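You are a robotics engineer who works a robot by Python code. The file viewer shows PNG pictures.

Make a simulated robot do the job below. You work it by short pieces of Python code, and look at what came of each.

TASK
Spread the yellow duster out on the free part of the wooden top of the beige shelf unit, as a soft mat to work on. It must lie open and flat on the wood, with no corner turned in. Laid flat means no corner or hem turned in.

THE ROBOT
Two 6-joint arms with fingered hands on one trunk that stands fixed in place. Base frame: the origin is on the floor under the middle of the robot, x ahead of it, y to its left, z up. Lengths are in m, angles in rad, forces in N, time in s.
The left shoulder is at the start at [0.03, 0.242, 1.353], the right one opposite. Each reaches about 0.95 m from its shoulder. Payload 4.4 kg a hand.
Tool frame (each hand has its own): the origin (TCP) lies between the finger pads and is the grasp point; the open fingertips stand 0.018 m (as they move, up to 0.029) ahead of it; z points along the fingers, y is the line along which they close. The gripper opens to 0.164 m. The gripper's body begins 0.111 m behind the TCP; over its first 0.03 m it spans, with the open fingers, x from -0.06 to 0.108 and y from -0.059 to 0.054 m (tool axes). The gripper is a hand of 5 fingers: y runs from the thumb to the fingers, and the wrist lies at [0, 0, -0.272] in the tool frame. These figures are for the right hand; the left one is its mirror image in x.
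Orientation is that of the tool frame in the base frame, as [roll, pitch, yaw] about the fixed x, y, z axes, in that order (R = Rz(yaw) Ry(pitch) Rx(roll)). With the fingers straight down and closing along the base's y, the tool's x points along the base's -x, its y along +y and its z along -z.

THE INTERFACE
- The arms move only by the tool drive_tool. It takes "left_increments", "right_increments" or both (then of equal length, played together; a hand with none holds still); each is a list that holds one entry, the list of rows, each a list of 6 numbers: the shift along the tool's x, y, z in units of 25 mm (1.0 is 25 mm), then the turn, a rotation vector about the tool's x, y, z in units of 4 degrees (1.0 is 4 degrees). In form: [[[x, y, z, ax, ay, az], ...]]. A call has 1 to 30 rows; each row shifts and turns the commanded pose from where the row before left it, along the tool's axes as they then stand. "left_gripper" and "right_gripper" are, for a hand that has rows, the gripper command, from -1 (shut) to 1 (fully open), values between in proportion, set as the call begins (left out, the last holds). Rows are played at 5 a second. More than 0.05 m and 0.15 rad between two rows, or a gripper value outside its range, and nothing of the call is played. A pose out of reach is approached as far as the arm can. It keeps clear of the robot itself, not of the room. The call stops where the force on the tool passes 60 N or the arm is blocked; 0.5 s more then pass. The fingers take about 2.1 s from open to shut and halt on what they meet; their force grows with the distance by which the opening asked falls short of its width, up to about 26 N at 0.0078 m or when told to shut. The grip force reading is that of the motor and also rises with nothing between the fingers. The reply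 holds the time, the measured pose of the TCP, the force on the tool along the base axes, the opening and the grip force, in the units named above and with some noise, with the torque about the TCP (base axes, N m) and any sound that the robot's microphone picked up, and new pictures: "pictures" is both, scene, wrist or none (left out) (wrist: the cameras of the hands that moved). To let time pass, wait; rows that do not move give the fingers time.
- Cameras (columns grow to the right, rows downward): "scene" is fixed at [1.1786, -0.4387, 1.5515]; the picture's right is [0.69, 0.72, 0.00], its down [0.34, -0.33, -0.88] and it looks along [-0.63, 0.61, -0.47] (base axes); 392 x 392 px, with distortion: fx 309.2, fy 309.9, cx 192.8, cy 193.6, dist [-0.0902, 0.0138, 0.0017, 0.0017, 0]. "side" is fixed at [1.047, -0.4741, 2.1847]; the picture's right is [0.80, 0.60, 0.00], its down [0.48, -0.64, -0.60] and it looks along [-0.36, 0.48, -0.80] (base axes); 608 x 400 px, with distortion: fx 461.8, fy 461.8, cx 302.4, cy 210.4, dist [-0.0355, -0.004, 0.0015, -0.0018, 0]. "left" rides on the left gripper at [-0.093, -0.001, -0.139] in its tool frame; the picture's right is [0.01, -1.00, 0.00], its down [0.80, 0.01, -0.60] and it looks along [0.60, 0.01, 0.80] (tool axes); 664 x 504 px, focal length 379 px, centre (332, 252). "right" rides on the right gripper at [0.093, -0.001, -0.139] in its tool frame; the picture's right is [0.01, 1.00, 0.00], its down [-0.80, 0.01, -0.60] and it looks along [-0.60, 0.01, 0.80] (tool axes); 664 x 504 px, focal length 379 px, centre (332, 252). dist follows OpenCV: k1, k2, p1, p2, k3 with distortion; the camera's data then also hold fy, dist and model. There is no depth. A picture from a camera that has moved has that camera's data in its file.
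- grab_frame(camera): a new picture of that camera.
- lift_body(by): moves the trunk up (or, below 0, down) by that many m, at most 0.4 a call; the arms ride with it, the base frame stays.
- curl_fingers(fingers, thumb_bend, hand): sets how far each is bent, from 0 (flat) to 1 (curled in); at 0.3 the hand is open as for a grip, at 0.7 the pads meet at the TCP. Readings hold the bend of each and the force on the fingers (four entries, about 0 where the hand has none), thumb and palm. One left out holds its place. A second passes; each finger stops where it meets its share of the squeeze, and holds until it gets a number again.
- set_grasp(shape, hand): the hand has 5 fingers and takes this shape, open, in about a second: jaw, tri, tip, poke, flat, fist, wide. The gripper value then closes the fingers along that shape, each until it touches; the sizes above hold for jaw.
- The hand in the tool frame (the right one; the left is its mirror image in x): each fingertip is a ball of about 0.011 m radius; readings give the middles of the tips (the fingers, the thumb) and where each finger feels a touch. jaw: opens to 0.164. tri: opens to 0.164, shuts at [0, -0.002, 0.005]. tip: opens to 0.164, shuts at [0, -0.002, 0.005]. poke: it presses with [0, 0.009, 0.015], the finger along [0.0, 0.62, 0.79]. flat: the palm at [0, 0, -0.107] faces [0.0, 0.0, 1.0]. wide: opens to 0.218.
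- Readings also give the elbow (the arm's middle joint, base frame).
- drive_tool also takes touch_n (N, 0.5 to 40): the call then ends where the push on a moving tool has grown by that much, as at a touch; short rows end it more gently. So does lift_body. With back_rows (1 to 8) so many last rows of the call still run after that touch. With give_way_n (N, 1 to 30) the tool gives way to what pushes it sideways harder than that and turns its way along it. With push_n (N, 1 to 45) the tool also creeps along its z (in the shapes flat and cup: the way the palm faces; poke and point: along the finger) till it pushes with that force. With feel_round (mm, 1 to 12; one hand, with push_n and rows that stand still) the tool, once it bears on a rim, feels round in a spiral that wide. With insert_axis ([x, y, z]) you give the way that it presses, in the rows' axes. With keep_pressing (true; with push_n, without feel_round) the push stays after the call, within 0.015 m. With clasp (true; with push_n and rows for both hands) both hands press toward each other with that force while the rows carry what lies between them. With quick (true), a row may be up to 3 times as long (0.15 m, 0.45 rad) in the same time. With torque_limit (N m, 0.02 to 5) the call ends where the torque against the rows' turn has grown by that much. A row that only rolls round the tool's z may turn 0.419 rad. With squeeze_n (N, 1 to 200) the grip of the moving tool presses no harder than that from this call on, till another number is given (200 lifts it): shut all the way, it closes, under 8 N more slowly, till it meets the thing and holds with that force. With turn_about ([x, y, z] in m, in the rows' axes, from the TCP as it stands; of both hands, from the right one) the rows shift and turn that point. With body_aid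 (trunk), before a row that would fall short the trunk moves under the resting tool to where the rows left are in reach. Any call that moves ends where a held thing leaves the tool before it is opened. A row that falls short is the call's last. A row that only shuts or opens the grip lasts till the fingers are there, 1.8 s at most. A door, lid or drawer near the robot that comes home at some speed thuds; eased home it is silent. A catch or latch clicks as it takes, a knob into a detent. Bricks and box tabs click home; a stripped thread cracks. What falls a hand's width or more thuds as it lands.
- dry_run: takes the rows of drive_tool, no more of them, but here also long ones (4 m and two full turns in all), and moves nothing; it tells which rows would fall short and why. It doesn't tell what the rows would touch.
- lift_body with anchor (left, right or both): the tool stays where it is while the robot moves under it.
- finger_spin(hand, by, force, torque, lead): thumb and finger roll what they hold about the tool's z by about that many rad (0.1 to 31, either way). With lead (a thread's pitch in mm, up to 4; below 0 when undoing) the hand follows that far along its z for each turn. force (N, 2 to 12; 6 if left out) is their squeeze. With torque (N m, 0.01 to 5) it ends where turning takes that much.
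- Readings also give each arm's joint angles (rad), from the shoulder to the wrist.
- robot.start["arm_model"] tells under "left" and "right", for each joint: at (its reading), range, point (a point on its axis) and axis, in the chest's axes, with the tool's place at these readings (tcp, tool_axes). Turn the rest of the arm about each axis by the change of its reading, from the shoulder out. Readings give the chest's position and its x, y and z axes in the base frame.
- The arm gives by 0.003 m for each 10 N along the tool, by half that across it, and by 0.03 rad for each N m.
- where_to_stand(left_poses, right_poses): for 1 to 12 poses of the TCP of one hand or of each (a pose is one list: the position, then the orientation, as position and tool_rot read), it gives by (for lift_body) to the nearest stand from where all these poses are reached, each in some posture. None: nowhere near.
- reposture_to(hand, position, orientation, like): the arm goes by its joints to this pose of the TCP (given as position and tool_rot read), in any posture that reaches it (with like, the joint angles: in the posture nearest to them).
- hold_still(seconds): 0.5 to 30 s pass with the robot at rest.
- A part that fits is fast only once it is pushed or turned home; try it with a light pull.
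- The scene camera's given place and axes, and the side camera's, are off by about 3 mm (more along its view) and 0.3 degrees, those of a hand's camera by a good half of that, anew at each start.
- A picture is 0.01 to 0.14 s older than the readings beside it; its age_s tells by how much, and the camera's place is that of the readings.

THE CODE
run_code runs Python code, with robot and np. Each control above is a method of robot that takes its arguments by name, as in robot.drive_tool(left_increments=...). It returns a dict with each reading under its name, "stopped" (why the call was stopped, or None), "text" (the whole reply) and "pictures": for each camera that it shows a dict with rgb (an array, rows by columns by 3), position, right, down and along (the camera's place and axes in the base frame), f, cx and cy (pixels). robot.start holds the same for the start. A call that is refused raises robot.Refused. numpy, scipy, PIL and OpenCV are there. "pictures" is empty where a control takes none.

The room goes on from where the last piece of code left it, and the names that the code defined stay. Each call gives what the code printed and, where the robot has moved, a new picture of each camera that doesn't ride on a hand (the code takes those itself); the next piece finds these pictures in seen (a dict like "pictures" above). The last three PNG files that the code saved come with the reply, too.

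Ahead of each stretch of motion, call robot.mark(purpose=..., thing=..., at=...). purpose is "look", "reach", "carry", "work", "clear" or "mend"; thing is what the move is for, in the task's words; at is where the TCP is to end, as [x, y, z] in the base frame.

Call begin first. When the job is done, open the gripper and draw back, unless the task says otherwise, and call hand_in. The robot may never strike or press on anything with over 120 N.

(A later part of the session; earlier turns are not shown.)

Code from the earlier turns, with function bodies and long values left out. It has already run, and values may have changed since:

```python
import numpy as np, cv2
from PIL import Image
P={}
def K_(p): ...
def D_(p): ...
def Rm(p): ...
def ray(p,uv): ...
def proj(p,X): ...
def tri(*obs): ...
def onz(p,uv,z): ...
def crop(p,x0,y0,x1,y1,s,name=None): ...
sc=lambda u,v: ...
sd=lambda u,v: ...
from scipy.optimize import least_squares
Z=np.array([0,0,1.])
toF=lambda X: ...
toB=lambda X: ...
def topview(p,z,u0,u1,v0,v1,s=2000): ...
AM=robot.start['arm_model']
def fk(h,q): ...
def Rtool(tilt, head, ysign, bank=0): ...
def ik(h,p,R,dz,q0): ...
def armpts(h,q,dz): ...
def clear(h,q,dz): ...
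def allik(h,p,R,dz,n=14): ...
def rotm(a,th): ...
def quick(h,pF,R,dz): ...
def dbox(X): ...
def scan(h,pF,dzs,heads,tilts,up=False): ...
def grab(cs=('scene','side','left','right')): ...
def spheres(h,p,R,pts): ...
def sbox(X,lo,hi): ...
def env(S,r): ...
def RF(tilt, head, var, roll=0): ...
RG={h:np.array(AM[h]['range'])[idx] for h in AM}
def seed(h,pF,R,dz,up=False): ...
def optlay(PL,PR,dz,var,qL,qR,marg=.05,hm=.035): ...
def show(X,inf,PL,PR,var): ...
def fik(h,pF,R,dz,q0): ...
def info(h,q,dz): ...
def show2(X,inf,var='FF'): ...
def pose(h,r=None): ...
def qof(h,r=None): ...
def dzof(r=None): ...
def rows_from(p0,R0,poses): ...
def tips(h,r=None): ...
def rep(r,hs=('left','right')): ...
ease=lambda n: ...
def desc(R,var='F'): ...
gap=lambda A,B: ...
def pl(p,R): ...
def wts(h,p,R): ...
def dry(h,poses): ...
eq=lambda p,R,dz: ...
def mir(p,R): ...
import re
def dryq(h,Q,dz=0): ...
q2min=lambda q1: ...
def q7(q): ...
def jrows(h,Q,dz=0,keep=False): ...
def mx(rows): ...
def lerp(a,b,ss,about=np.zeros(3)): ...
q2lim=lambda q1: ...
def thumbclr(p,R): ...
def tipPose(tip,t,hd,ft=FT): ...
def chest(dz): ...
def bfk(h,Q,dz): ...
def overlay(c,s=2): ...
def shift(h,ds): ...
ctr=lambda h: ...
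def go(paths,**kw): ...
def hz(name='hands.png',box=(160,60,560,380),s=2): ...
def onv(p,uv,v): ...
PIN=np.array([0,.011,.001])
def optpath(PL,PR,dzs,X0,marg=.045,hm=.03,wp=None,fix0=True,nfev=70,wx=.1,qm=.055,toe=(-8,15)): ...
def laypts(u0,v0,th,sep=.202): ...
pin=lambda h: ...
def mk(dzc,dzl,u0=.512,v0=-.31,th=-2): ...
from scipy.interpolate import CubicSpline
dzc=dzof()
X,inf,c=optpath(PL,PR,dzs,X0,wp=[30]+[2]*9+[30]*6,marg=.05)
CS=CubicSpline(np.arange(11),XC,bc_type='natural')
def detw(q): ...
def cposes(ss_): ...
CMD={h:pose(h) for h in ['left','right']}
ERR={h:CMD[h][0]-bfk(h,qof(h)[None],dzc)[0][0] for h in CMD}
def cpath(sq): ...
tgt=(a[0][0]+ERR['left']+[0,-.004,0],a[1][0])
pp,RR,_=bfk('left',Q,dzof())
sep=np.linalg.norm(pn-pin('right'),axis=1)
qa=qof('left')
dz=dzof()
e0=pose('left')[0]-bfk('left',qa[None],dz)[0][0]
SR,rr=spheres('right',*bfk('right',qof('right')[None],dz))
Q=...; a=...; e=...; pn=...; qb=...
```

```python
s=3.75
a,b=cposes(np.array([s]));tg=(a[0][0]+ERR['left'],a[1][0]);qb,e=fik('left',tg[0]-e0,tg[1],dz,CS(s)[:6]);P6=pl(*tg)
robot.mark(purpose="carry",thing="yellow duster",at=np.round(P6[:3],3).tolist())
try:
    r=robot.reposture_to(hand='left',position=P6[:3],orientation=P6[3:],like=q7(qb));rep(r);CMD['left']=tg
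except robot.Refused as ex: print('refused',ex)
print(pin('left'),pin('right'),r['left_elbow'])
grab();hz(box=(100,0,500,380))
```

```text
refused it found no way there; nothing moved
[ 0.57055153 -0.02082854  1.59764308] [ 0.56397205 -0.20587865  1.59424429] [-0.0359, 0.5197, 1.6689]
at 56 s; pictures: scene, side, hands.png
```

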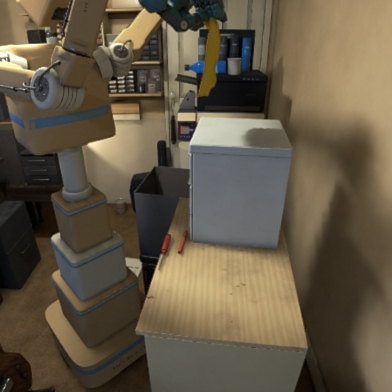

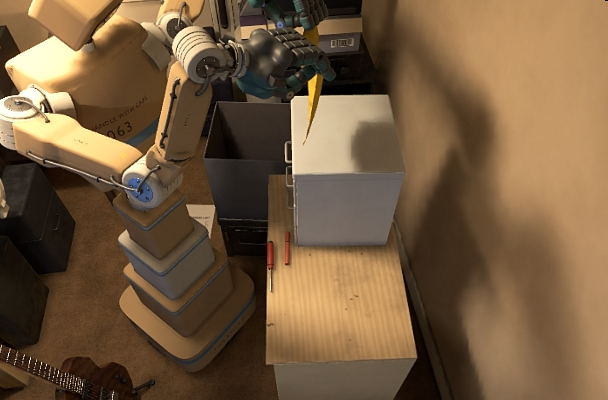

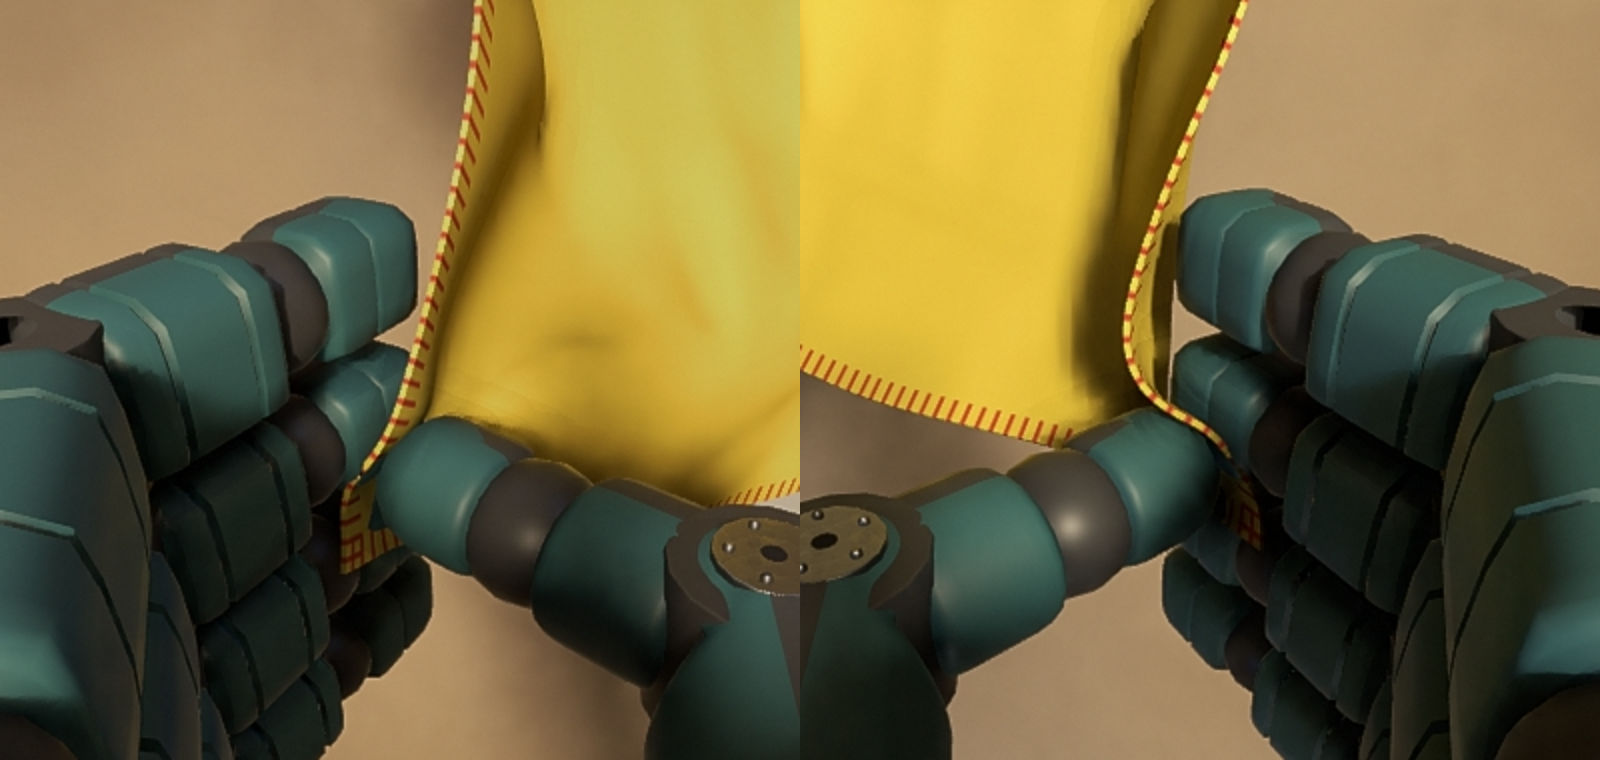

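```python
def dry2(paths):
    return robot.dry_run(**{h+'_increments':[rows_from(*CMD[h],ps)] for h,ps in paths.items()})['text'].split('\n')[0]
print('straight on:',dry2(cpath(np.linspace(2.4,7,21)[1:])))
print('left only to 3.75:',dry2({'left':[tg]}))
print(wts('left',*tg))
# singular q2 as a function of the elbow angle
for q4 in [1.9,2.0,2.1,2.2,2.3,2.4]:
    g=np.linspace(1.4,2.3,91);d=[detw(np.array([1.,x,q4,1.6,-1.5,1.3])) for x in g];print(q4,g[np.where(np.diff(np.sign(d)))[0]])
```

```text
straight on: left hand would fall short: row 6, 7, 8, 9, 10, 11, 12, 13, 14, 15, 16, 17, 18, 19, 20 (row 6: joint 2 at its end (1 is at the shoulder); short by 0.009 m and 0.0 rad; the last pose is in reach with the trunk moved by -0.1 m; with body_aid the robot looks for a place from which the rows are in reach)
left only to 3.75: left hand would fall short: row 1 (row 1: joint 2 at its end (1 is at the shoulder); short by 0.01 m and 0.017 rad; another posture of the arm reaches the last pose; with body_aid the robot looks for a place from which the rows are in reach)
by: 0.0
1.9 [1.92]
2.0 [1.92]
2.1 [1.92]
2.2 [1.92]
2.3 [1.92]
2.4 [1.92]
at 59 s; pictures: scene, side
```

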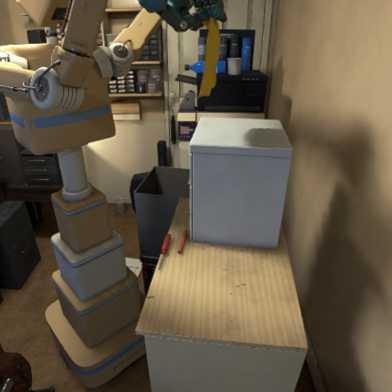

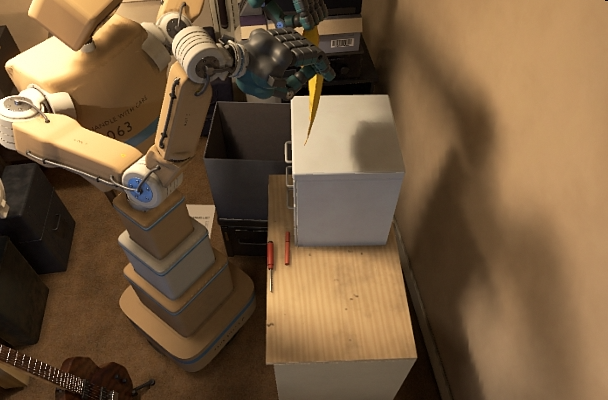

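```python
dz=dzof();qa=qof('left');qr=qof('right')
E={h:CMD[h][0]-bfk(h,qof(h)[None],dz)[0][0] for h in CMD};print(E)
s1=2.7;a,b=cposes(np.array([s1]));pt=a[0][0]+a[1][0]@PIN;Rt=a[1][0]
def f(x):
    q=np.r_[x[0],1.925,x[1:]];p,R,_=bfk('left',q[None],dz);return np.r_[30*(p[0]+R[0]@PIN-pt),(R[0]-Rt).ravel()]
x=least_squares(f,np.delete(CS(s1)[:6],1)).x;qs=np.r_[x[0],1.925,x[1:]];print(qs.round(2),desc(bfk('left',qs[None],dz)[1][0]))
nrm=toF(chest(dz)[1][0]@(-np.array(AM['left']['axis'][0])));print(nrm)
Jw=bfk('left',np.vstack([qs,qs+1e-5*np.eye(6)[:3]]),dz)[2][:,5];nn=np.linalg.svd(((Jw[1:]-Jw[0])/1e-5).T)[0][:,2];nn*=np.sign(nn@nrm);print(nn)
def cross(ov,hold,s2=3.6,tail=0):
    QL=[qa+(qs-qa)*t for t in (.25,.5,.75,1)]+[qs]*hold+[qs+(CS(s2)[:6]-qs)*t for t in (.2,.4,.6,.8,1)]+[CS(s2+.3*(i+1))[:6] for i in range(tail)]
    w=[0,.2,.7,1]+[1]*hold+[.3,0,0,0,0]+[0]*tail
    QR=[qr+(CS(s1)[6:]-qr)*t for t in (.25,.5,.75,1)]+[CS(s1)[6:]]*hold+[CS(s1+(s2-s1)*t)[6:] for t in (.2,.4,.6,.8,1)]+[CS(s2+.3*(i+1))[6:] for i in range(tail)]
    a=bfk('left',np.array(QL),dz);b=bfk('right',np.array(QR),dz)
    return {'left':list(zip(a[0]+E['left']*.5+np.outer(w,nn)*ov,a[1])),'right':list(zip(b[0]+E['right']*.5,b[1]))}
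for ov in [-.002,0,.002,.004,.006,.009]:
    for hold in [0,1,2]:
        ps=cross(ov,hold,tail=4);t=dry2(ps);print(ov,hold,t[:130])
```

```text
{'left': array([ 0.00279444, -0.00095184, -0.00318333]), 'right': array([ 0.00271445, -0.00046882, -0.00161084])}
[ 0.85  1.92  2.33  1.53 -1.31  1.31] [ 61. -36. -15.]
[0.60114062 0.74281857 0.29473876]
[ 0.05644406  0.93113062 -0.36029131]
-0.002 0 left hand would fall short: row 10, 11, 12, 13 (row 10: joint 2 at its end (1 is at the shoulder); short by 0.018 m and 0.017 rad;
-0.002 1 left hand would fall short: row 11, 12, 13, 14 (row 11: joint 2 at its end (1 is at the shoulder); short by 0.019 m and 0.017 rad;
-0.002 2 left hand would fall short: row 12, 13, 14, 15 (row 12: joint 2 at its end (1 is at the shoulder); short by 0.019 m and 0.017 rad;
0 0 every row is in reach
0 1 every row is in reach
0 2 every row is in reach
0.002 0 every row is in reach
0.002 1 every row is in reach
0.002 2 every row is in reach
0.004 0 every row is in reach
0.004 1 every row is in reach
0.004 2 every row is in reach
0.006 0 left hand would fall short: row 3 (row 3: the arm can't take that pose from this posture; short by 0.003 m and 0.0 rad; another po
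0.006 1 left hand would fall short: row 3 (row 3: the arm can't take that pose from this posture; short by 0.003 m and 0.0 rad; another po
0.006 2 left hand would fall short: row 3 (row 3: the arm can't take that pose from this posture; short by 0.003 m and 0.0 rad; another po
0.009 0 left hand would fall short: row 3, 9, 10, 11, 12, 13 (row 3: the arm can't take that pose from this posture; short by 0.005 m and 
0.009 1 left hand would fall short: row 3 (row 3: the arm can't take that pose from this posture; short by 0.005 m and 0.017 rad; another 
0.009 2 left hand would fall short: row 3 (row 3: the arm can't take that pose from this posture; short by 0.005 m and 0.017 rad; another
at 62 s; pictures: scene, side
```

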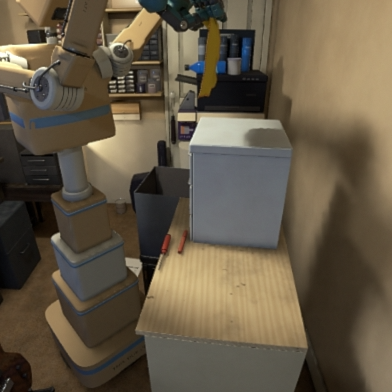

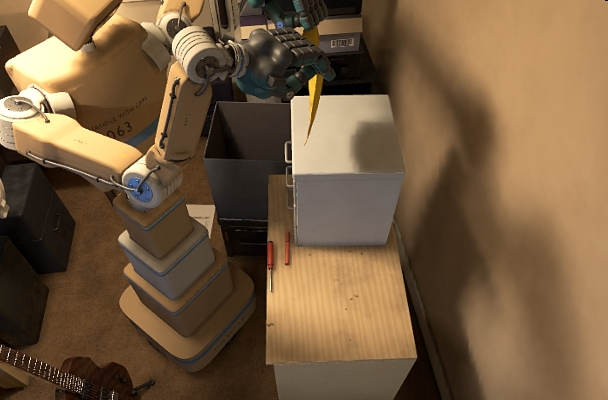

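```python
robot.mark(purpose="carry",thing="yellow duster",at=toB((.72,-.32,1.22)).round(3).tolist())
r=go(cross(.004,2,s2=3.3));print('plan',CS(3.3).round(2))
print(pin('left'),pin('right'),np.linalg.norm(pin('left')-pin('right')),[ (pose(h)[0]-CMD[h][0]).round(4) for h in CMD])
```

```text
t 64.0 stopped None dz 0.098
left [ 0.5691 -0.0261  1.58  ] [ 60. -35. -14.] q [ 0.89  1.9   2.34  1.53 -1.37  1.31] F [0.4, 0.3, 0.4] open 0.0329 grip 0.0 bend [0.66, 0.82] ff [0.1, 0.0, 0.1, 0.1, 0.0, 0.1]
right [ 0.5646 -0.2229  1.5798] [60. 31. -3.] q [ 1.44  0.04  1.45  0.96 -1.69 -0.17] F [-0.5, 1.2, 0.4] open 0.0326 grip 0.2 bend [0.66, 0.81] ff [0.0, 0.0, 0.0, 0.0, 0.0, 0.0]
plan [ 1.05  1.36  2.3   1.26 -1.82  1.25  1.43  0.07  1.38  0.96 -1.65 -0.24]
[ 0.5756826  -0.0274189   1.58878479] [ 0.5697127  -0.21916235  1.58884764] 0.1918363722608339 [array([-0.0172,  0.0372,  0.0091]), array([-0.0169,  0.0319,  0.0086])]
at 64 s; pictures: scene, side
```

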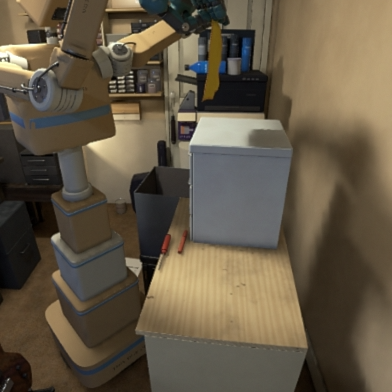

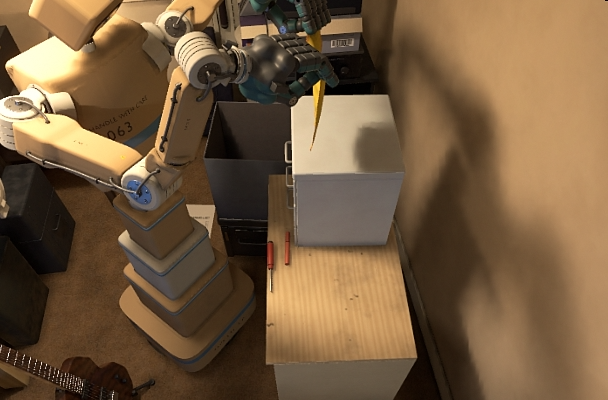

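```python
print([l for l in r['text'].split('\n') if not re.match(r'(left|right)_',l)])
CMD={h:pose(h) for h in CMD};dz=dzof()
E={h:CMD[h][0]-bfk(h,qof(h)[None],dz)[0][0] for h in CMD};print(E,qof('left'))
def onward(sq,s0=2.7,sb=3.6):
    x0=np.r_[qof('left'),qof('right')];Q=CS(sq)+np.outer(np.clip((sb-sq)/(sb-s0),0,1),x0-CS(s0))
    a=bfk('left',Q[:,:6],dz);b=bfk('right',Q[:,6:],dz)
    return {'left':list(zip(a[0]+E['left'],a[1])),'right':list(zip(b[0]+E['right'],b[1]))}
print(dry2(onward(np.linspace(2.7,10,31)[1:])))
print(dry2(onward(2.7+.7*ease(5))))
```

```text
['t: 64.0', "left hand out of reach, approached as far as the arm can: row 4 (row 4: the arm can't take that pose from this posture; short by 0.004 m and 0.017 rad)", "left joints allow a turn about the tool's z of: [4.189, -1.571]", "right joints allow a turn about the tool's z of: [3.142, -2.793]", 'trunk travel left (down, up): [-0.702, 0.039]', 'chest position: [0.0076, 0.0043, 1.4485]', 'chest axes: [[1.0, -0.0001, -0.0057], [0.0, 1.0, -0.0031], [0.0057, 0.0031, 1.0]]']
{'left': array([ 0.00324985, -0.00150734, -0.00076912]), 'right': array([ 0.00199051, -0.00105619, -0.00169425])} [ 0.892  1.901  2.34   1.532 -1.37   1.307]
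right hand would fall short: row 28 (row 28: the arm is stretched; short by 0.013 m and 0.0 rad; the last pose is in reach with the trunk moved by -0.05 m; with body_aid the robot looks for a place from which the rows are in reach)
every row is in reach
at 67 s; pictures: scene, side
```

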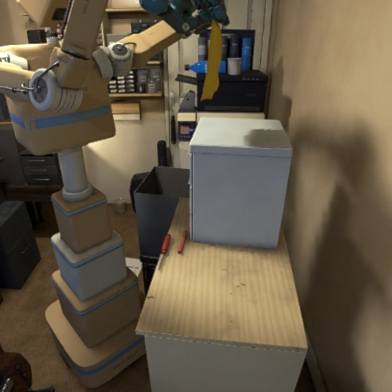

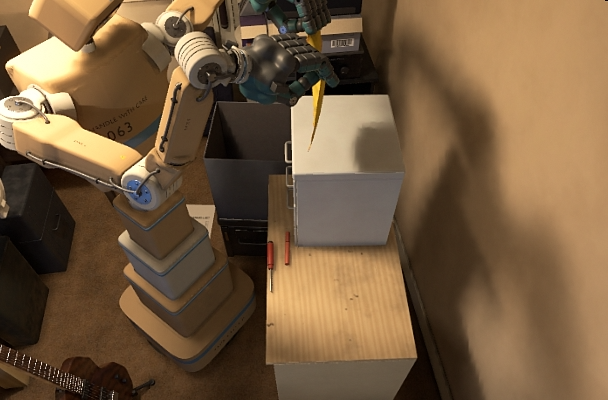

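```python
robot.mark(purpose="carry",thing="yellow duster",at=toB((.72,-.32,1.22)).round(3).tolist())
r=go(onward(2.7+(5.2-2.7)*ease(11)));print('plan',CS(5.2).round(2))
print([l for l in r['text'].split('\n') if not re.match(r'(left|right)_',l)][1])
print(pin('left'),pin('right'),np.linalg.norm(pin('left')-pin('right')),[ (pose(h)[0]-CMD[h][0]).round(4) for h in CMD],toF(r['left_elbow']))
grab();crop(P['scene'],80,0,300,180,5,'a.png');crop(P['side'],150,0,430,230,4,'b.png');hz(box=(100,0,500,380))
```

```text
t 70.2 stopped None dz 0.097
left [ 0.6424 -0.1737  1.5311] [ 61. -44. -25.] q [ 1.03  0.83  2.13  0.79 -1.91  1.03] F [-0.3, -0.3, 0.3] open 0.0329 grip 0.0 bend [0.66, 0.82] ff [0.0, 0.0, 0.0, 0.0, 0.0, 0.0]
right [ 0.6356 -0.3635  1.5312] [62. 24. -5.] q [ 1.41  0.16  1.13  0.96 -1.46 -0.46] F [-0.5, 0.1, 0.2] open 0.0326 grip 0.1 bend [0.66, 0.81] ff [0.1, 0.1, 0.0, 0.1, 0.0, 0.0]
plan [ 1.04  0.81  2.12  0.77 -1.92  1.02  1.42  0.16  1.11  0.96 -1.46 -0.47]
left joints allow a turn about the tool's z of: [4.014, -1.92]
[ 0.64971075 -0.17423724  1.53933197] [ 0.64068399 -0.36017884  1.54042161] 0.18616377255293792 [array([ 0.0014,  0.0003, -0.0006]), array([-0.    ,  0.0009,  0.0013])] [0.52651858 0.15267547 1.3878    ]
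at 70 s; pictures: scene, side, a.png, b.png, hands.png
```

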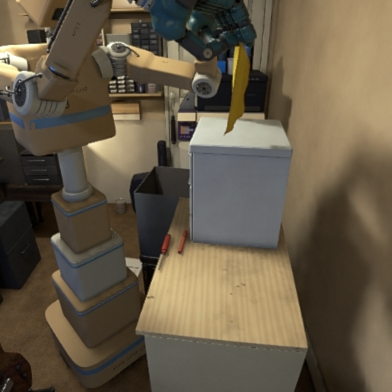

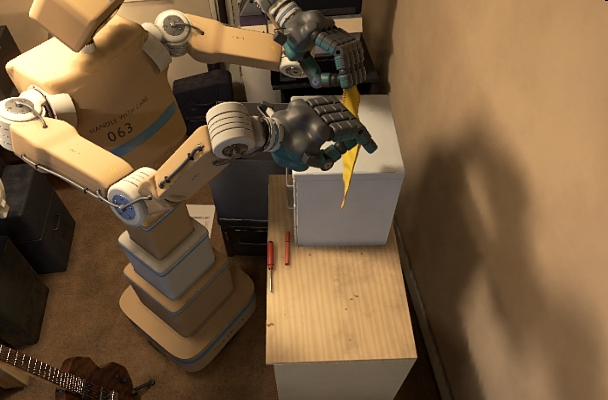

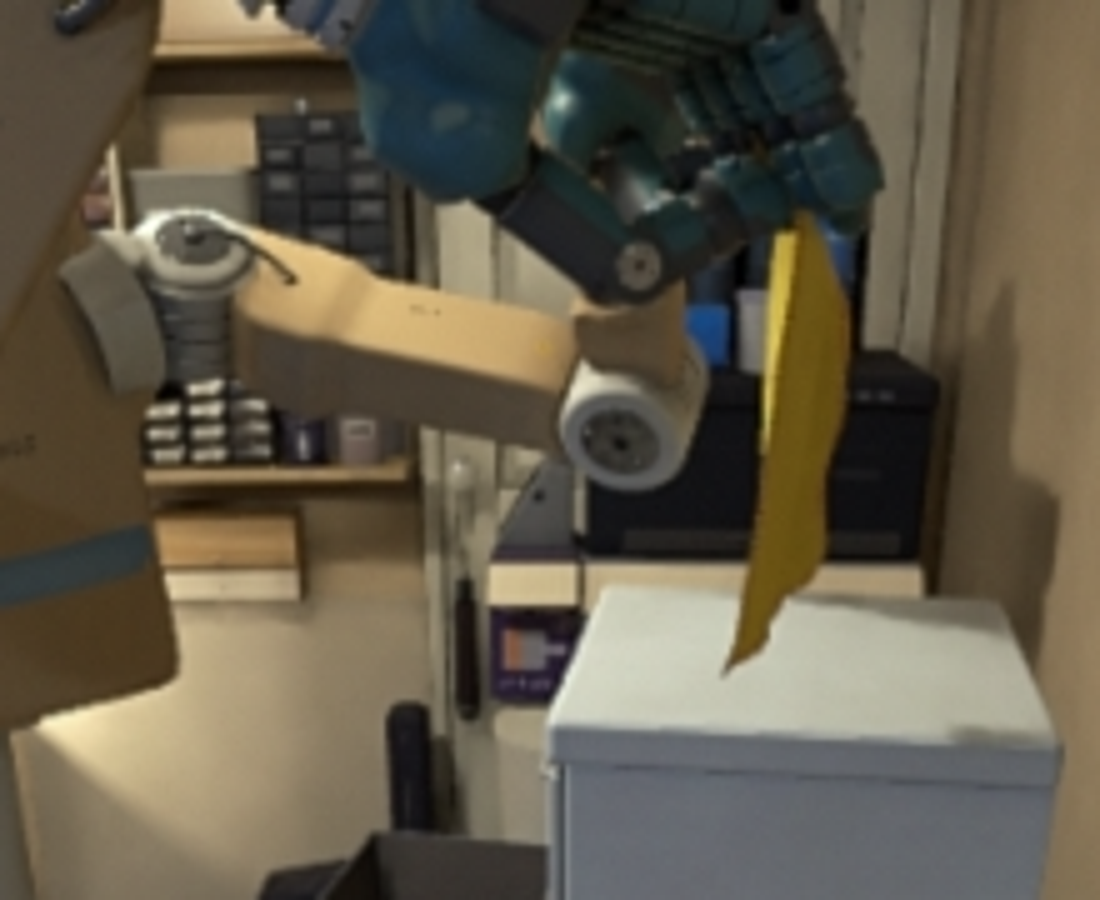

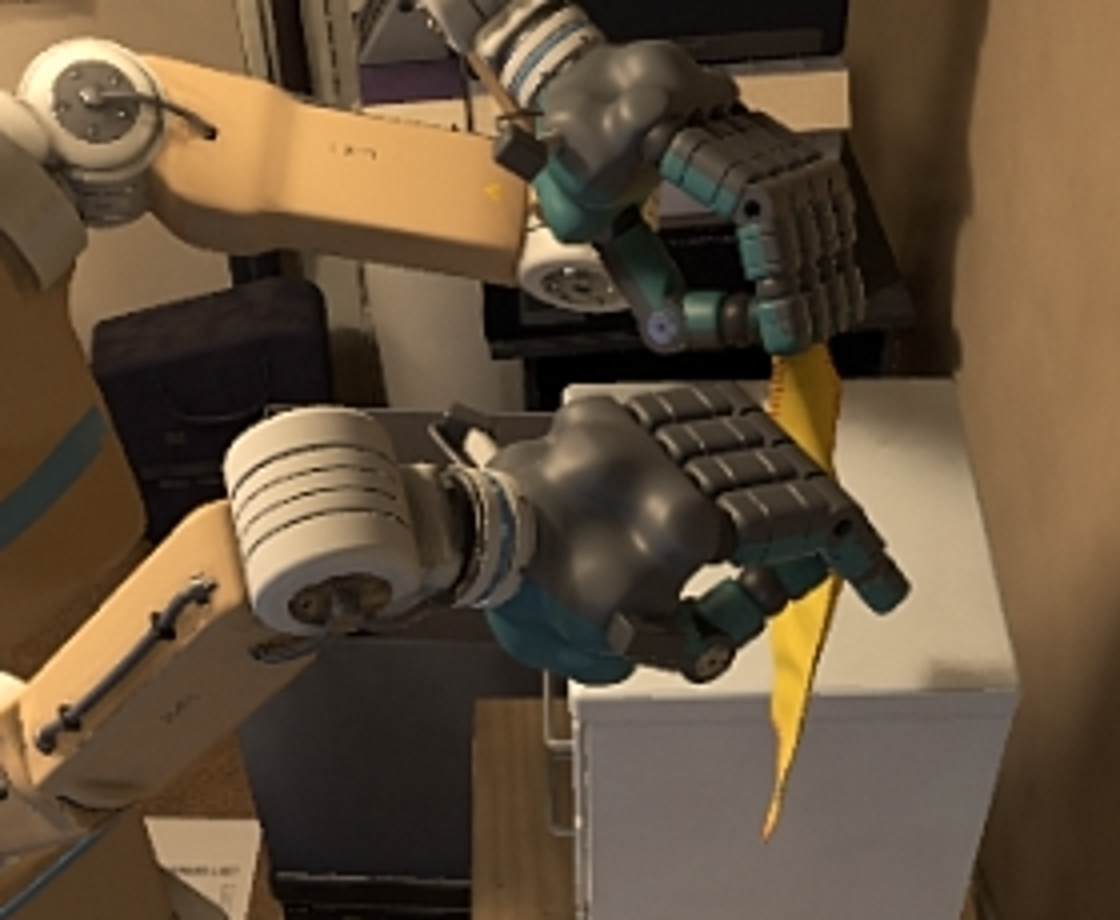

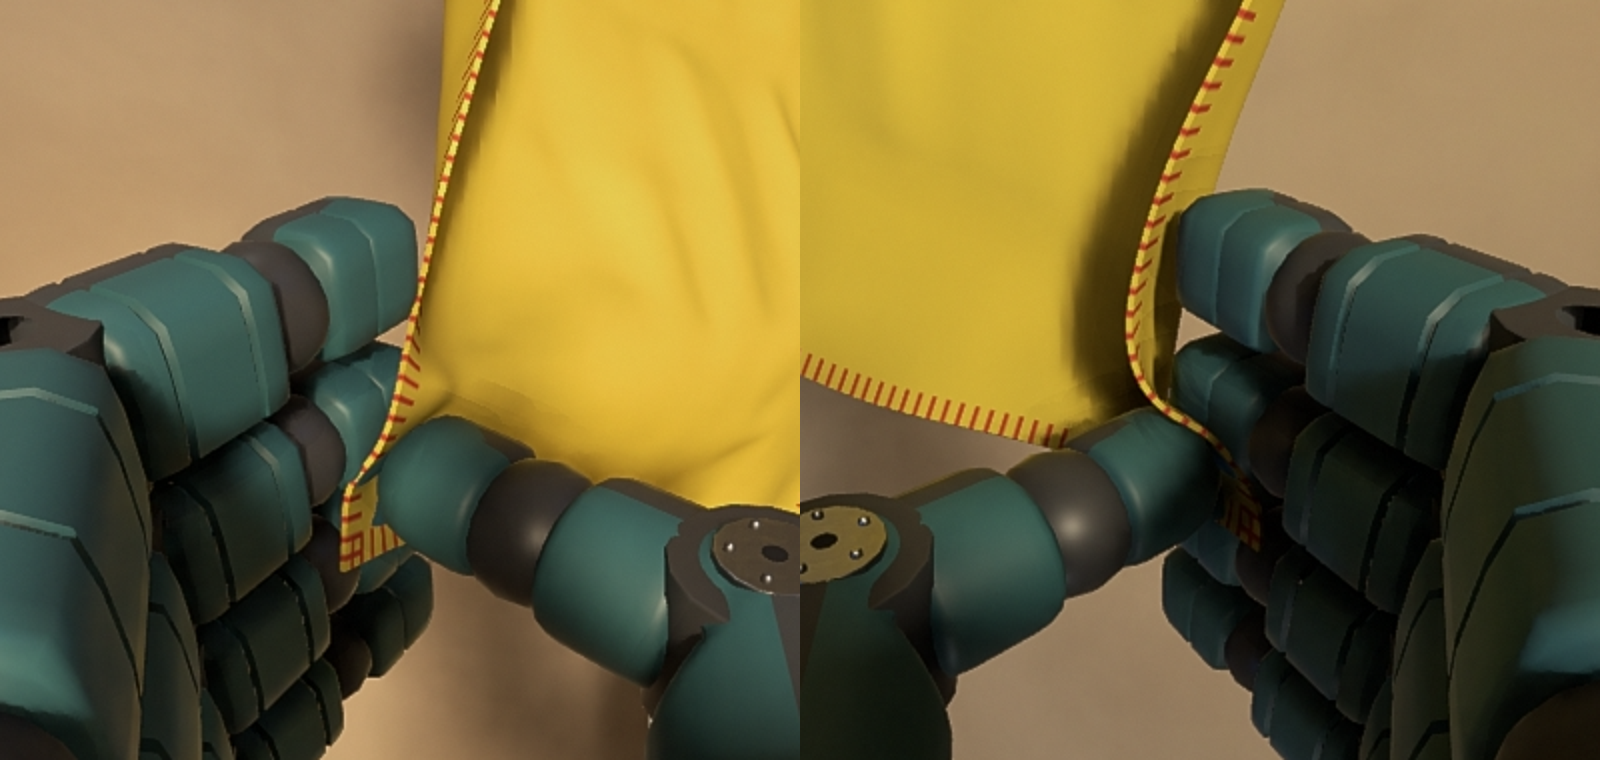

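```python
dzc=dzof();dzl=-.015
RG['right'][2,0]=.13
def mk2(u0=.508,v0=-.312,th=-2):
    LL,LR=laypts(u0,v0,th);x0=np.r_[qof('left'),qof('right')];s=pin('left')-E['left'];dd=dzc-dzl
    car=np.array([s,(.668,-.23,1.52),(.688,-.28,1.485),(.703,-.315,1.425),(.715,-.322,1.33),(LL[0,0]+.004,LL[0,1],1.125+dd)])
    PL=np.vstack([car,LL]);d=LR[0]-LL[0];PR=PL+d*.955;PR[-6:]=PL[-6:]+d;PR[0]=pin('right')-E['right']
    return PL,PR,[dzc]*6+[dzl]*5,np.vstack([x0,X[6:]])
PL,PR,dzs,X0=mk2()
X2,inf,c=optpath(PL,PR,dzs,X0,wp=[30]+[2]*4+[30]*6,marg=.05,qm=.06);print(c);show2(X2,inf)
print('pin err',((inf['left'][0]+inf['left'][1]@PIN)-PL).round(3)[5:].tolist())
def spl(Xs,dz,sq,Eo):
    Q=CubicSpline(np.arange(len(Xs)),Xs,bc_type='natural')(sq);a=bfk('left',Q[:,:6],dz);b=bfk('right',Q[:,6:],dz)
    return {'left':list(zip(a[0]+Eo['left'],a[1])),'right':list(zip(b[0]+Eo['right'],b[1]))}
Z0={h:np.zeros(3) for h in CMD}
pa=spl(X2[:6],dzc,np.linspace(0,5,13)[1:],Z0);pb=spl(X2[6:],dzl,np.linspace(0,4,17),Z0)
print(dry2({h:pa[h]+[(p+(dzc-dzl)*Z,R) for p,R in pb[h]] for h in pa}))
```

```text
0.14484940134591504
[ 0.64 -0.17  1.53] [ 61. -43. -25.] 0.077 [ 1.03  0.83  2.13  0.79 -1.91  1.03] | [63. 23. -6.] 0.323 [ 1.41  0.16  1.13  0.96 -1.46 -0.46] hh0.123
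[ 0.67 -0.23  1.52] [ 60. -42. -27.] 0.049 [ 1.08  0.56  1.95  0.49 -1.92  0.88] | [64. 18. -7.] 0.344 [ 1.44  0.19  0.92  0.97 -1.31 -0.6 ] hh0.119
[ 0.69 -0.29  1.48] [ 55. -35. -26.] 0.046 [ 1.14  0.32  1.74  0.14 -1.92  0.78] | [66. 14. -9.] 0.343 [ 1.44  0.21  0.75  0.99 -1.17 -0.74] hh0.097
[ 0.7  -0.32  1.42] [ 52. -24. -22.] 0.048 [ 1.11  0.13  1.59 -0.18 -1.83  0.77] | [ 66.  11. -10.] 0.315 [ 1.4   0.2   0.62  1.02 -1.04 -0.88] hh0.074
[ 0.71 -0.33  1.32] [ 51. -14. -17.] 0.063 [ 1.    0.    1.46 -0.42 -1.68  0.83] | [ 66.   9. -11.] 0.263 [ 1.32  0.15  0.52  1.04 -0.88 -1.03] hh0.054
[ 0.72 -0.32  1.23] [ 51.  -4. -13.] 0.065 [ 0.89 -0.08  1.34 -0.61 -1.54  0.95] | [ 66.   4. -13.] 0.227 [ 1.23  0.08  0.43  1.05 -0.68 -1.15] hh0.036
[ 0.72 -0.32  1.07] [ 52.   2. -11.] 0.033 [ 0.87 -0.12  1.23 -0.73 -1.5   1.07] | [ 66.   3. -14.] 0.180 [ 1.17  0.06  0.44  1.06 -0.63 -1.22] hh0.024
[ 0.67 -0.32  1.04] [40.  8. -7.] 0.048 [ 0.9  -0.15  1.19 -0.64 -1.69  1.1 ] | [ 62.  10. -11.] 0.149 [ 1.03  0.11  0.64  1.03 -0.85 -1.18] hh0.032
[ 0.61 -0.32  1.  ] [25. 16. -0.] 0.050 [ 0.92 -0.15  1.15 -0.44 -1.86  1.16] | [57. 15. -8.] 0.110 [ 0.88  0.15  0.84  0.98 -1.03 -1.11] hh0.047
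[ 0.55 -0.32  0.94] [13. 39. 22.] 0.048 [ 0.9  -0.15  1.06 -0.23 -1.93  1.25] | [50. 17. -5.] 0.057 [ 0.75  0.17  0.98  0.91 -1.14 -1.08] hh0.054
[ 0.5  -0.32  0.89] [ 9. 98. 80.] 0.032 [ 0.89 -0.15  0.93 -0.07 -1.92  1.32] | [44. 18. -4.] 0.012 [ 0.64  0.17  1.06  0.82 -1.2  -1.06] hh0.058
pin err [[-0.0, -0.0, 0.0], [-0.001, 0.0, 0.0], [0.0, -0.0, -0.0], [0.0, -0.0, -0.0], [0.001, -0.0, -0.0], [0.0, -0.0, 0.0]]
every row is in reach
at 73 s; pictures: scene, side
```

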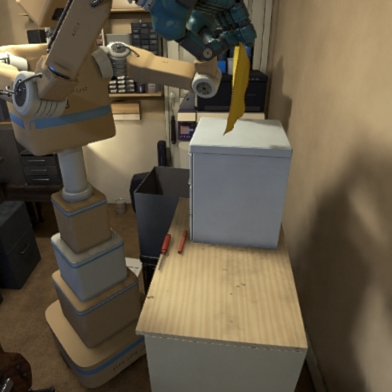

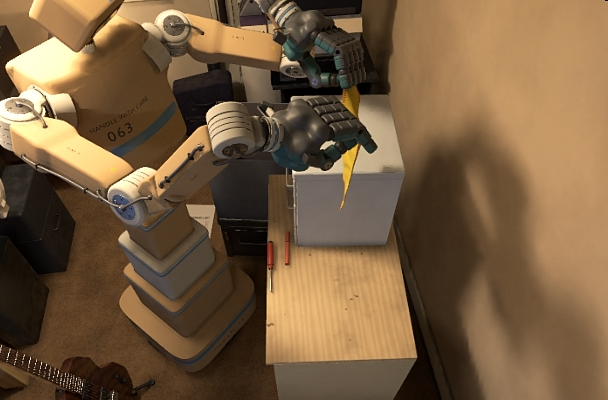

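```python
qe=np.hstack([fik(h,inf[h][0][6]+.043*Z,inf[h][1][6],dzl,X2[6,k:k+6])[0] for h,k in [('left',0),('right',6)]]);print(qe.round(2))
for nm,q in [('planned',X2[5]),('as lay start',qe)]:
    print(nm,[round(float(env(*spheres('left',*bfk('left',q[None,:6],d))).min()),3) for d in (dzc,.04,dzl)],round(gap(spheres('left',*bfk('left',q[None,:6],dzl))[0][0],spheres('right',*bfk('right',q[None,6:],dzl))[0][0]),3),q[1]-q2lim(q[0]))
XA=X2[:6].copy();XA[5]=qe;XA[4]+=.4*(qe-X2[5])
sq=5*ease(22);pa=spl(XA,dzc,sq,Z0)
pa={h:[(p+(CMD[h][0]-bfk(h,qof(h)[None],dzc)[0][0])*(1-s/5),R) for (p,R),s in zip(pa[h],sq)] for h in pa}
sep=[np.linalg.norm(a[0]+a[1]@PIN-b[0]-b[1]@PIN) for a,b in zip(pa['left'],pa['right'])];print(np.round(sep,3))
Q=CubicSpline(np.arange(6),XA,bc_type='natural')(sq);ec=env(*spheres('left',*bfk('left',Q[:,:6],dzc))).min();print(ec)
t=dry2(pa);print(t,[mx(rows_from(*CMD[h],pa[h])) for h in pa])
if t.startswith('every') and max(sep)<.1985 and ec>.04:
    robot.mark(purpose="carry",thing="yellow duster",at=toB(pa['left'][-1][0]).round(3).tolist())
    r=go(pa)
    print(pin('left'),pin('right'),np.linalg.norm(pin('left')-pin('right')),[ (pose(h)[0]-CMD[h][0]).round(4) for h in CMD],toF(r['left_elbow']))
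    grab();crop(P['scene'],100,60,330,350,4,'a.png');crop(P['side'],180,60,450,380,4,'b.png');Image.fromarray(np.hstack([P['left']['rgb'],P['right']['rgb']])).save('hands.png')
```

```text
[ 0.93 -0.1   1.26 -0.7  -1.58  1.02  1.16  0.07  0.59  0.92 -0.72 -1.03]
planned [0.065, 0.027, 0.018] 0.036 0.13316543325681326
as lay start [0.074, 0.041, 0.031] 0.024 0.10692728200307124
[0.187 0.187 0.187 0.187 0.187 0.188 0.188 0.188 0.188 0.188 0.188 0.188 0.188 0.188 0.189 0.191 0.192 0.194 0.196 0.196 0.197 0.197]
0.04547835481057863
every row is in reach [(np.float64(0.032), np.float64(0.061)), (np.float64(0.032), np.float64(0.023))]
t 80.9 stopped None dz 0.098
left [ 0.716  -0.3216  1.2344] [ 52.   1. -11.] q [ 0.91 -0.11  1.31 -0.71 -1.58  1.  ] F [0.3, -0.3, -0.2] open 0.0329 grip 0.0 bend [0.66, 0.82] ff [0.1, 0.0, 0.0, 0.0, 0.1, 0.0]
right [ 0.7122 -0.5172  1.2335] [ 66.   3. -14.] q [ 1.14  0.07  0.65  0.89 -0.74 -1.  ] F [0.4, 0.3, 0.3] open 0.0326 grip 0.0 bend [0.66, 0.81] ff [0.1, 0.0, 0.0, 0.2, 0.1, 0.1]
[ 0.72335621 -0.31924345  1.24231112] [ 0.71731407 -0.51429474  1.24287851] 0.19514567596957436 [array([-0.0009, -0.0016,  0.0008]), array([-0.    ,  0.0003,  0.0007])] [ 0.34091721 -0.07636423  1.2484    ]
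at 81 s; pictures: scene, side, a.png, b.png, hands.png
```

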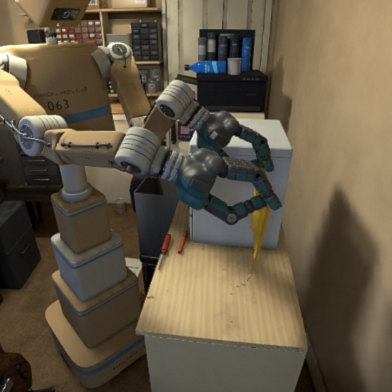

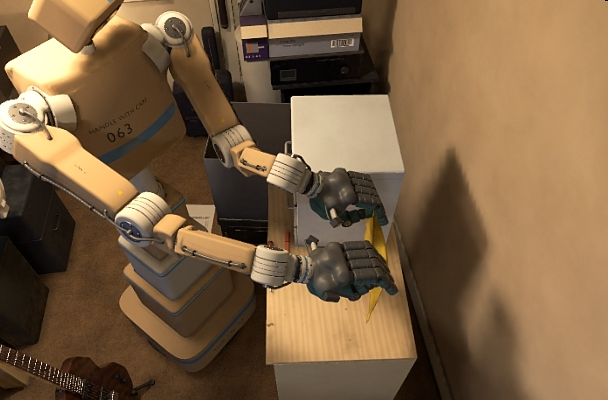

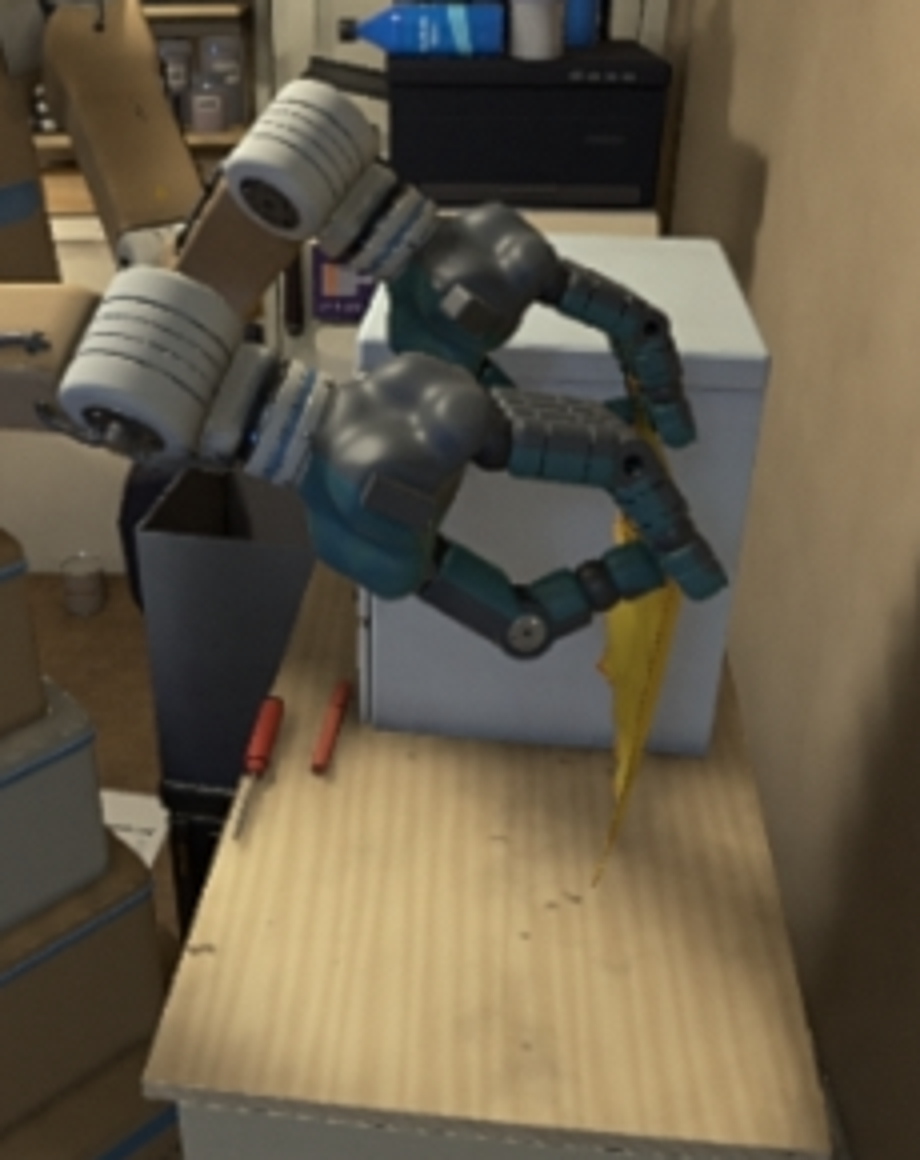

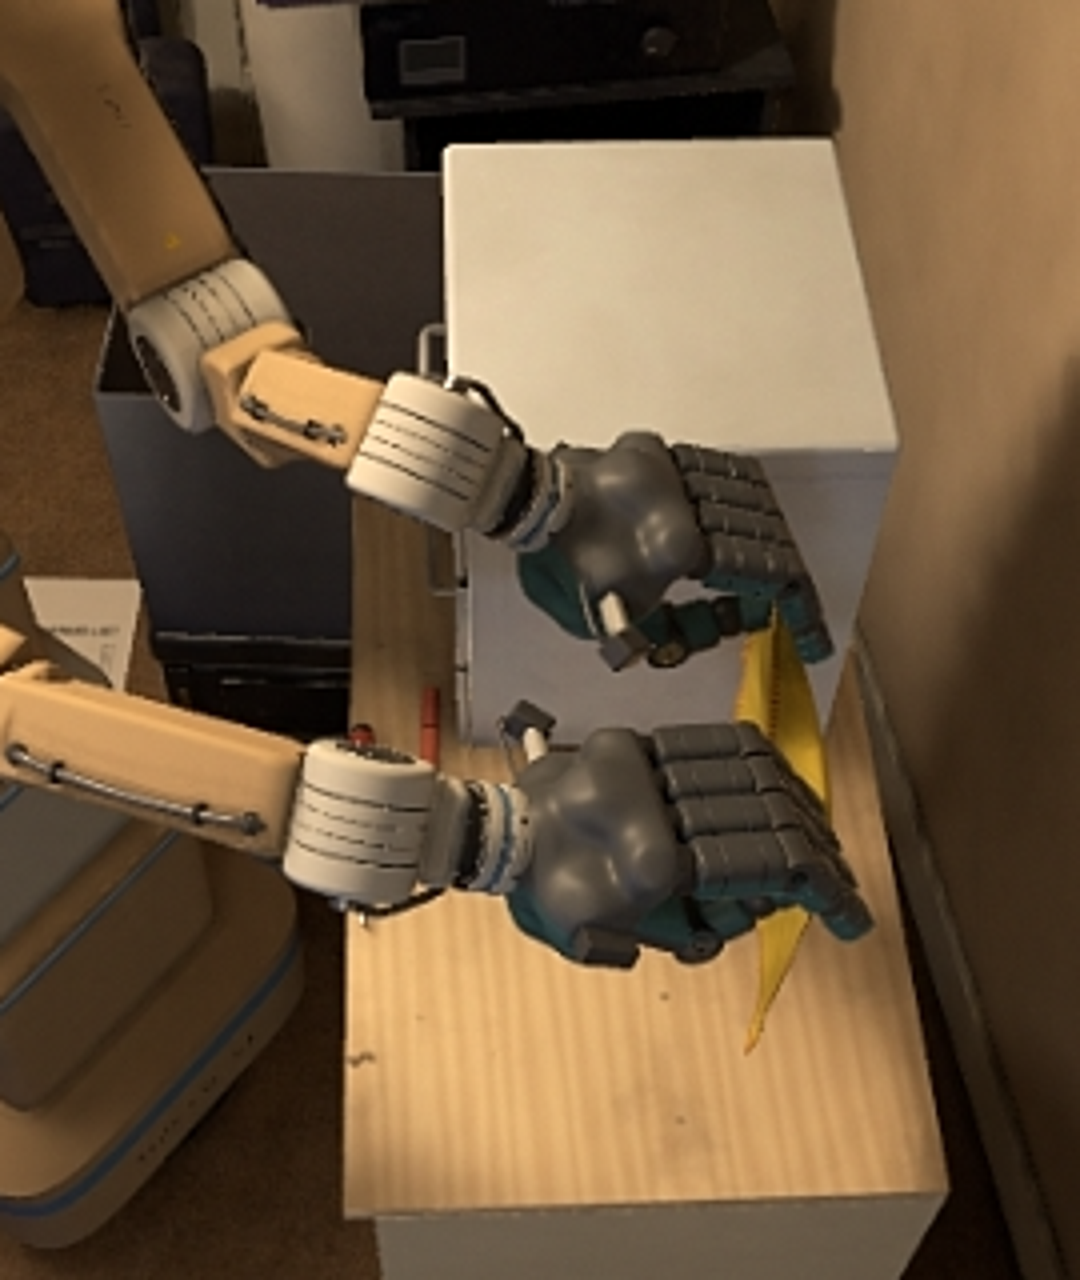

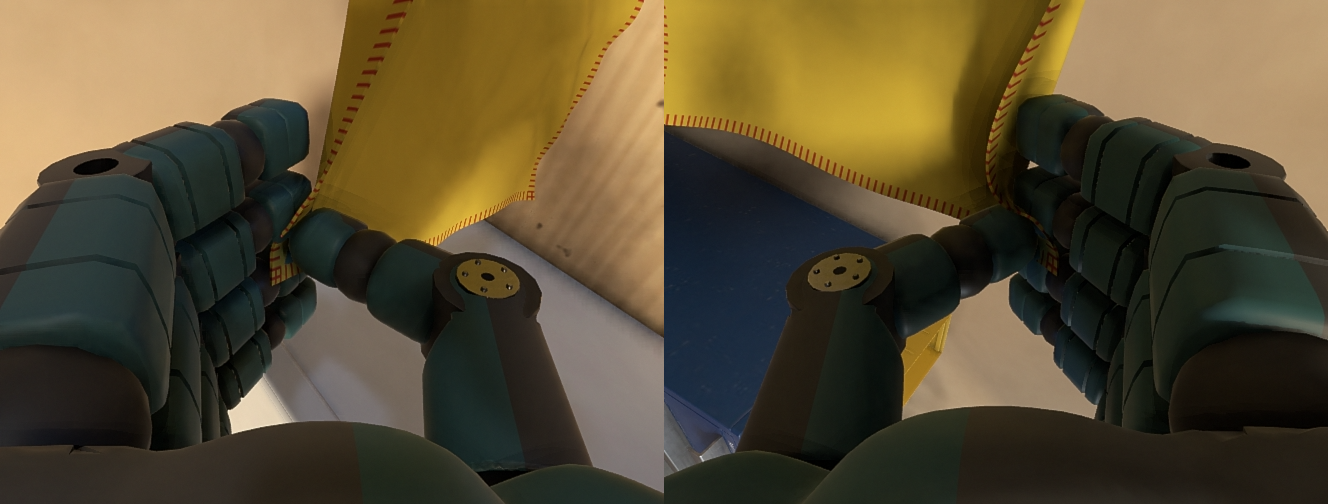

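```python
print('right low corner',toF(tri((P['scene'],(247.6,281.6)),(P['side'],(366.6,322.9)))[0]).round(3))
print('left low corner',toF(tri((P['scene'],(248.9,226.1)),(P['left'],(533,200)))[0]).round(3))
robot.mark(purpose="carry",thing="yellow duster",at=toB(pose('left')[0]-[0,0,.113]).round(3).tolist())
r=robot.lift_body(by=round(dzl-dzof(),3));rep(r);print(r['chest position'],r['chest axes'])
print(pin('left'),pin('right'),np.linalg.norm(pin('left')-pin('right')))
grab();crop(P['scene'],130,120,330,350,5,'a.png');crop(P['side'],230,140,450,380,5,'b.png');Image.fromarray(np.hstack([P['left']['rgb'],P['right']['rgb']])).save('hands.png')
```

```text
right low corner [ 0.702 -0.532  1.027]
left low corner [ 0.713 -0.297  1.026]
t 82.9 stopped None dz -0.014
left [ 0.7158 -0.3216  1.123 ] [ 52.   2. -11.] q [ 0.92 -0.11  1.31 -0.71 -1.59  1.01] F [0.8, -1.8, -0.3] open 0.0329 grip 0.0 bend [0.66, 0.82] ff [0.0, 0.1, 0.1, 0.0, 0.1, 0.1]
right [ 0.7125 -0.5164  1.1223] [ 66.   3. -14.] q [ 1.14  0.07  0.65  0.89 -0.74 -1.  ] F [-0.7, 0.5, -0.8] open 0.0326 grip 0.1 bend [0.66, 0.81] ff [0.1, 0.1, 0.0, 0.0, 0.1, 0.1]
[0.0129, 0.0008, 1.3373] [[0.9999, 0.0, -0.0139], [0.0, 1.0, -0.0001], [0.0139, 0.0001, 0.9999]]
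[ 0.72314293 -0.31925507  1.13089607] [ 0.71756215 -0.51346628  1.13168493] 0.19429298243703122
at 83 s; pictures: scene, side, a.png, b.png, hands.png
```

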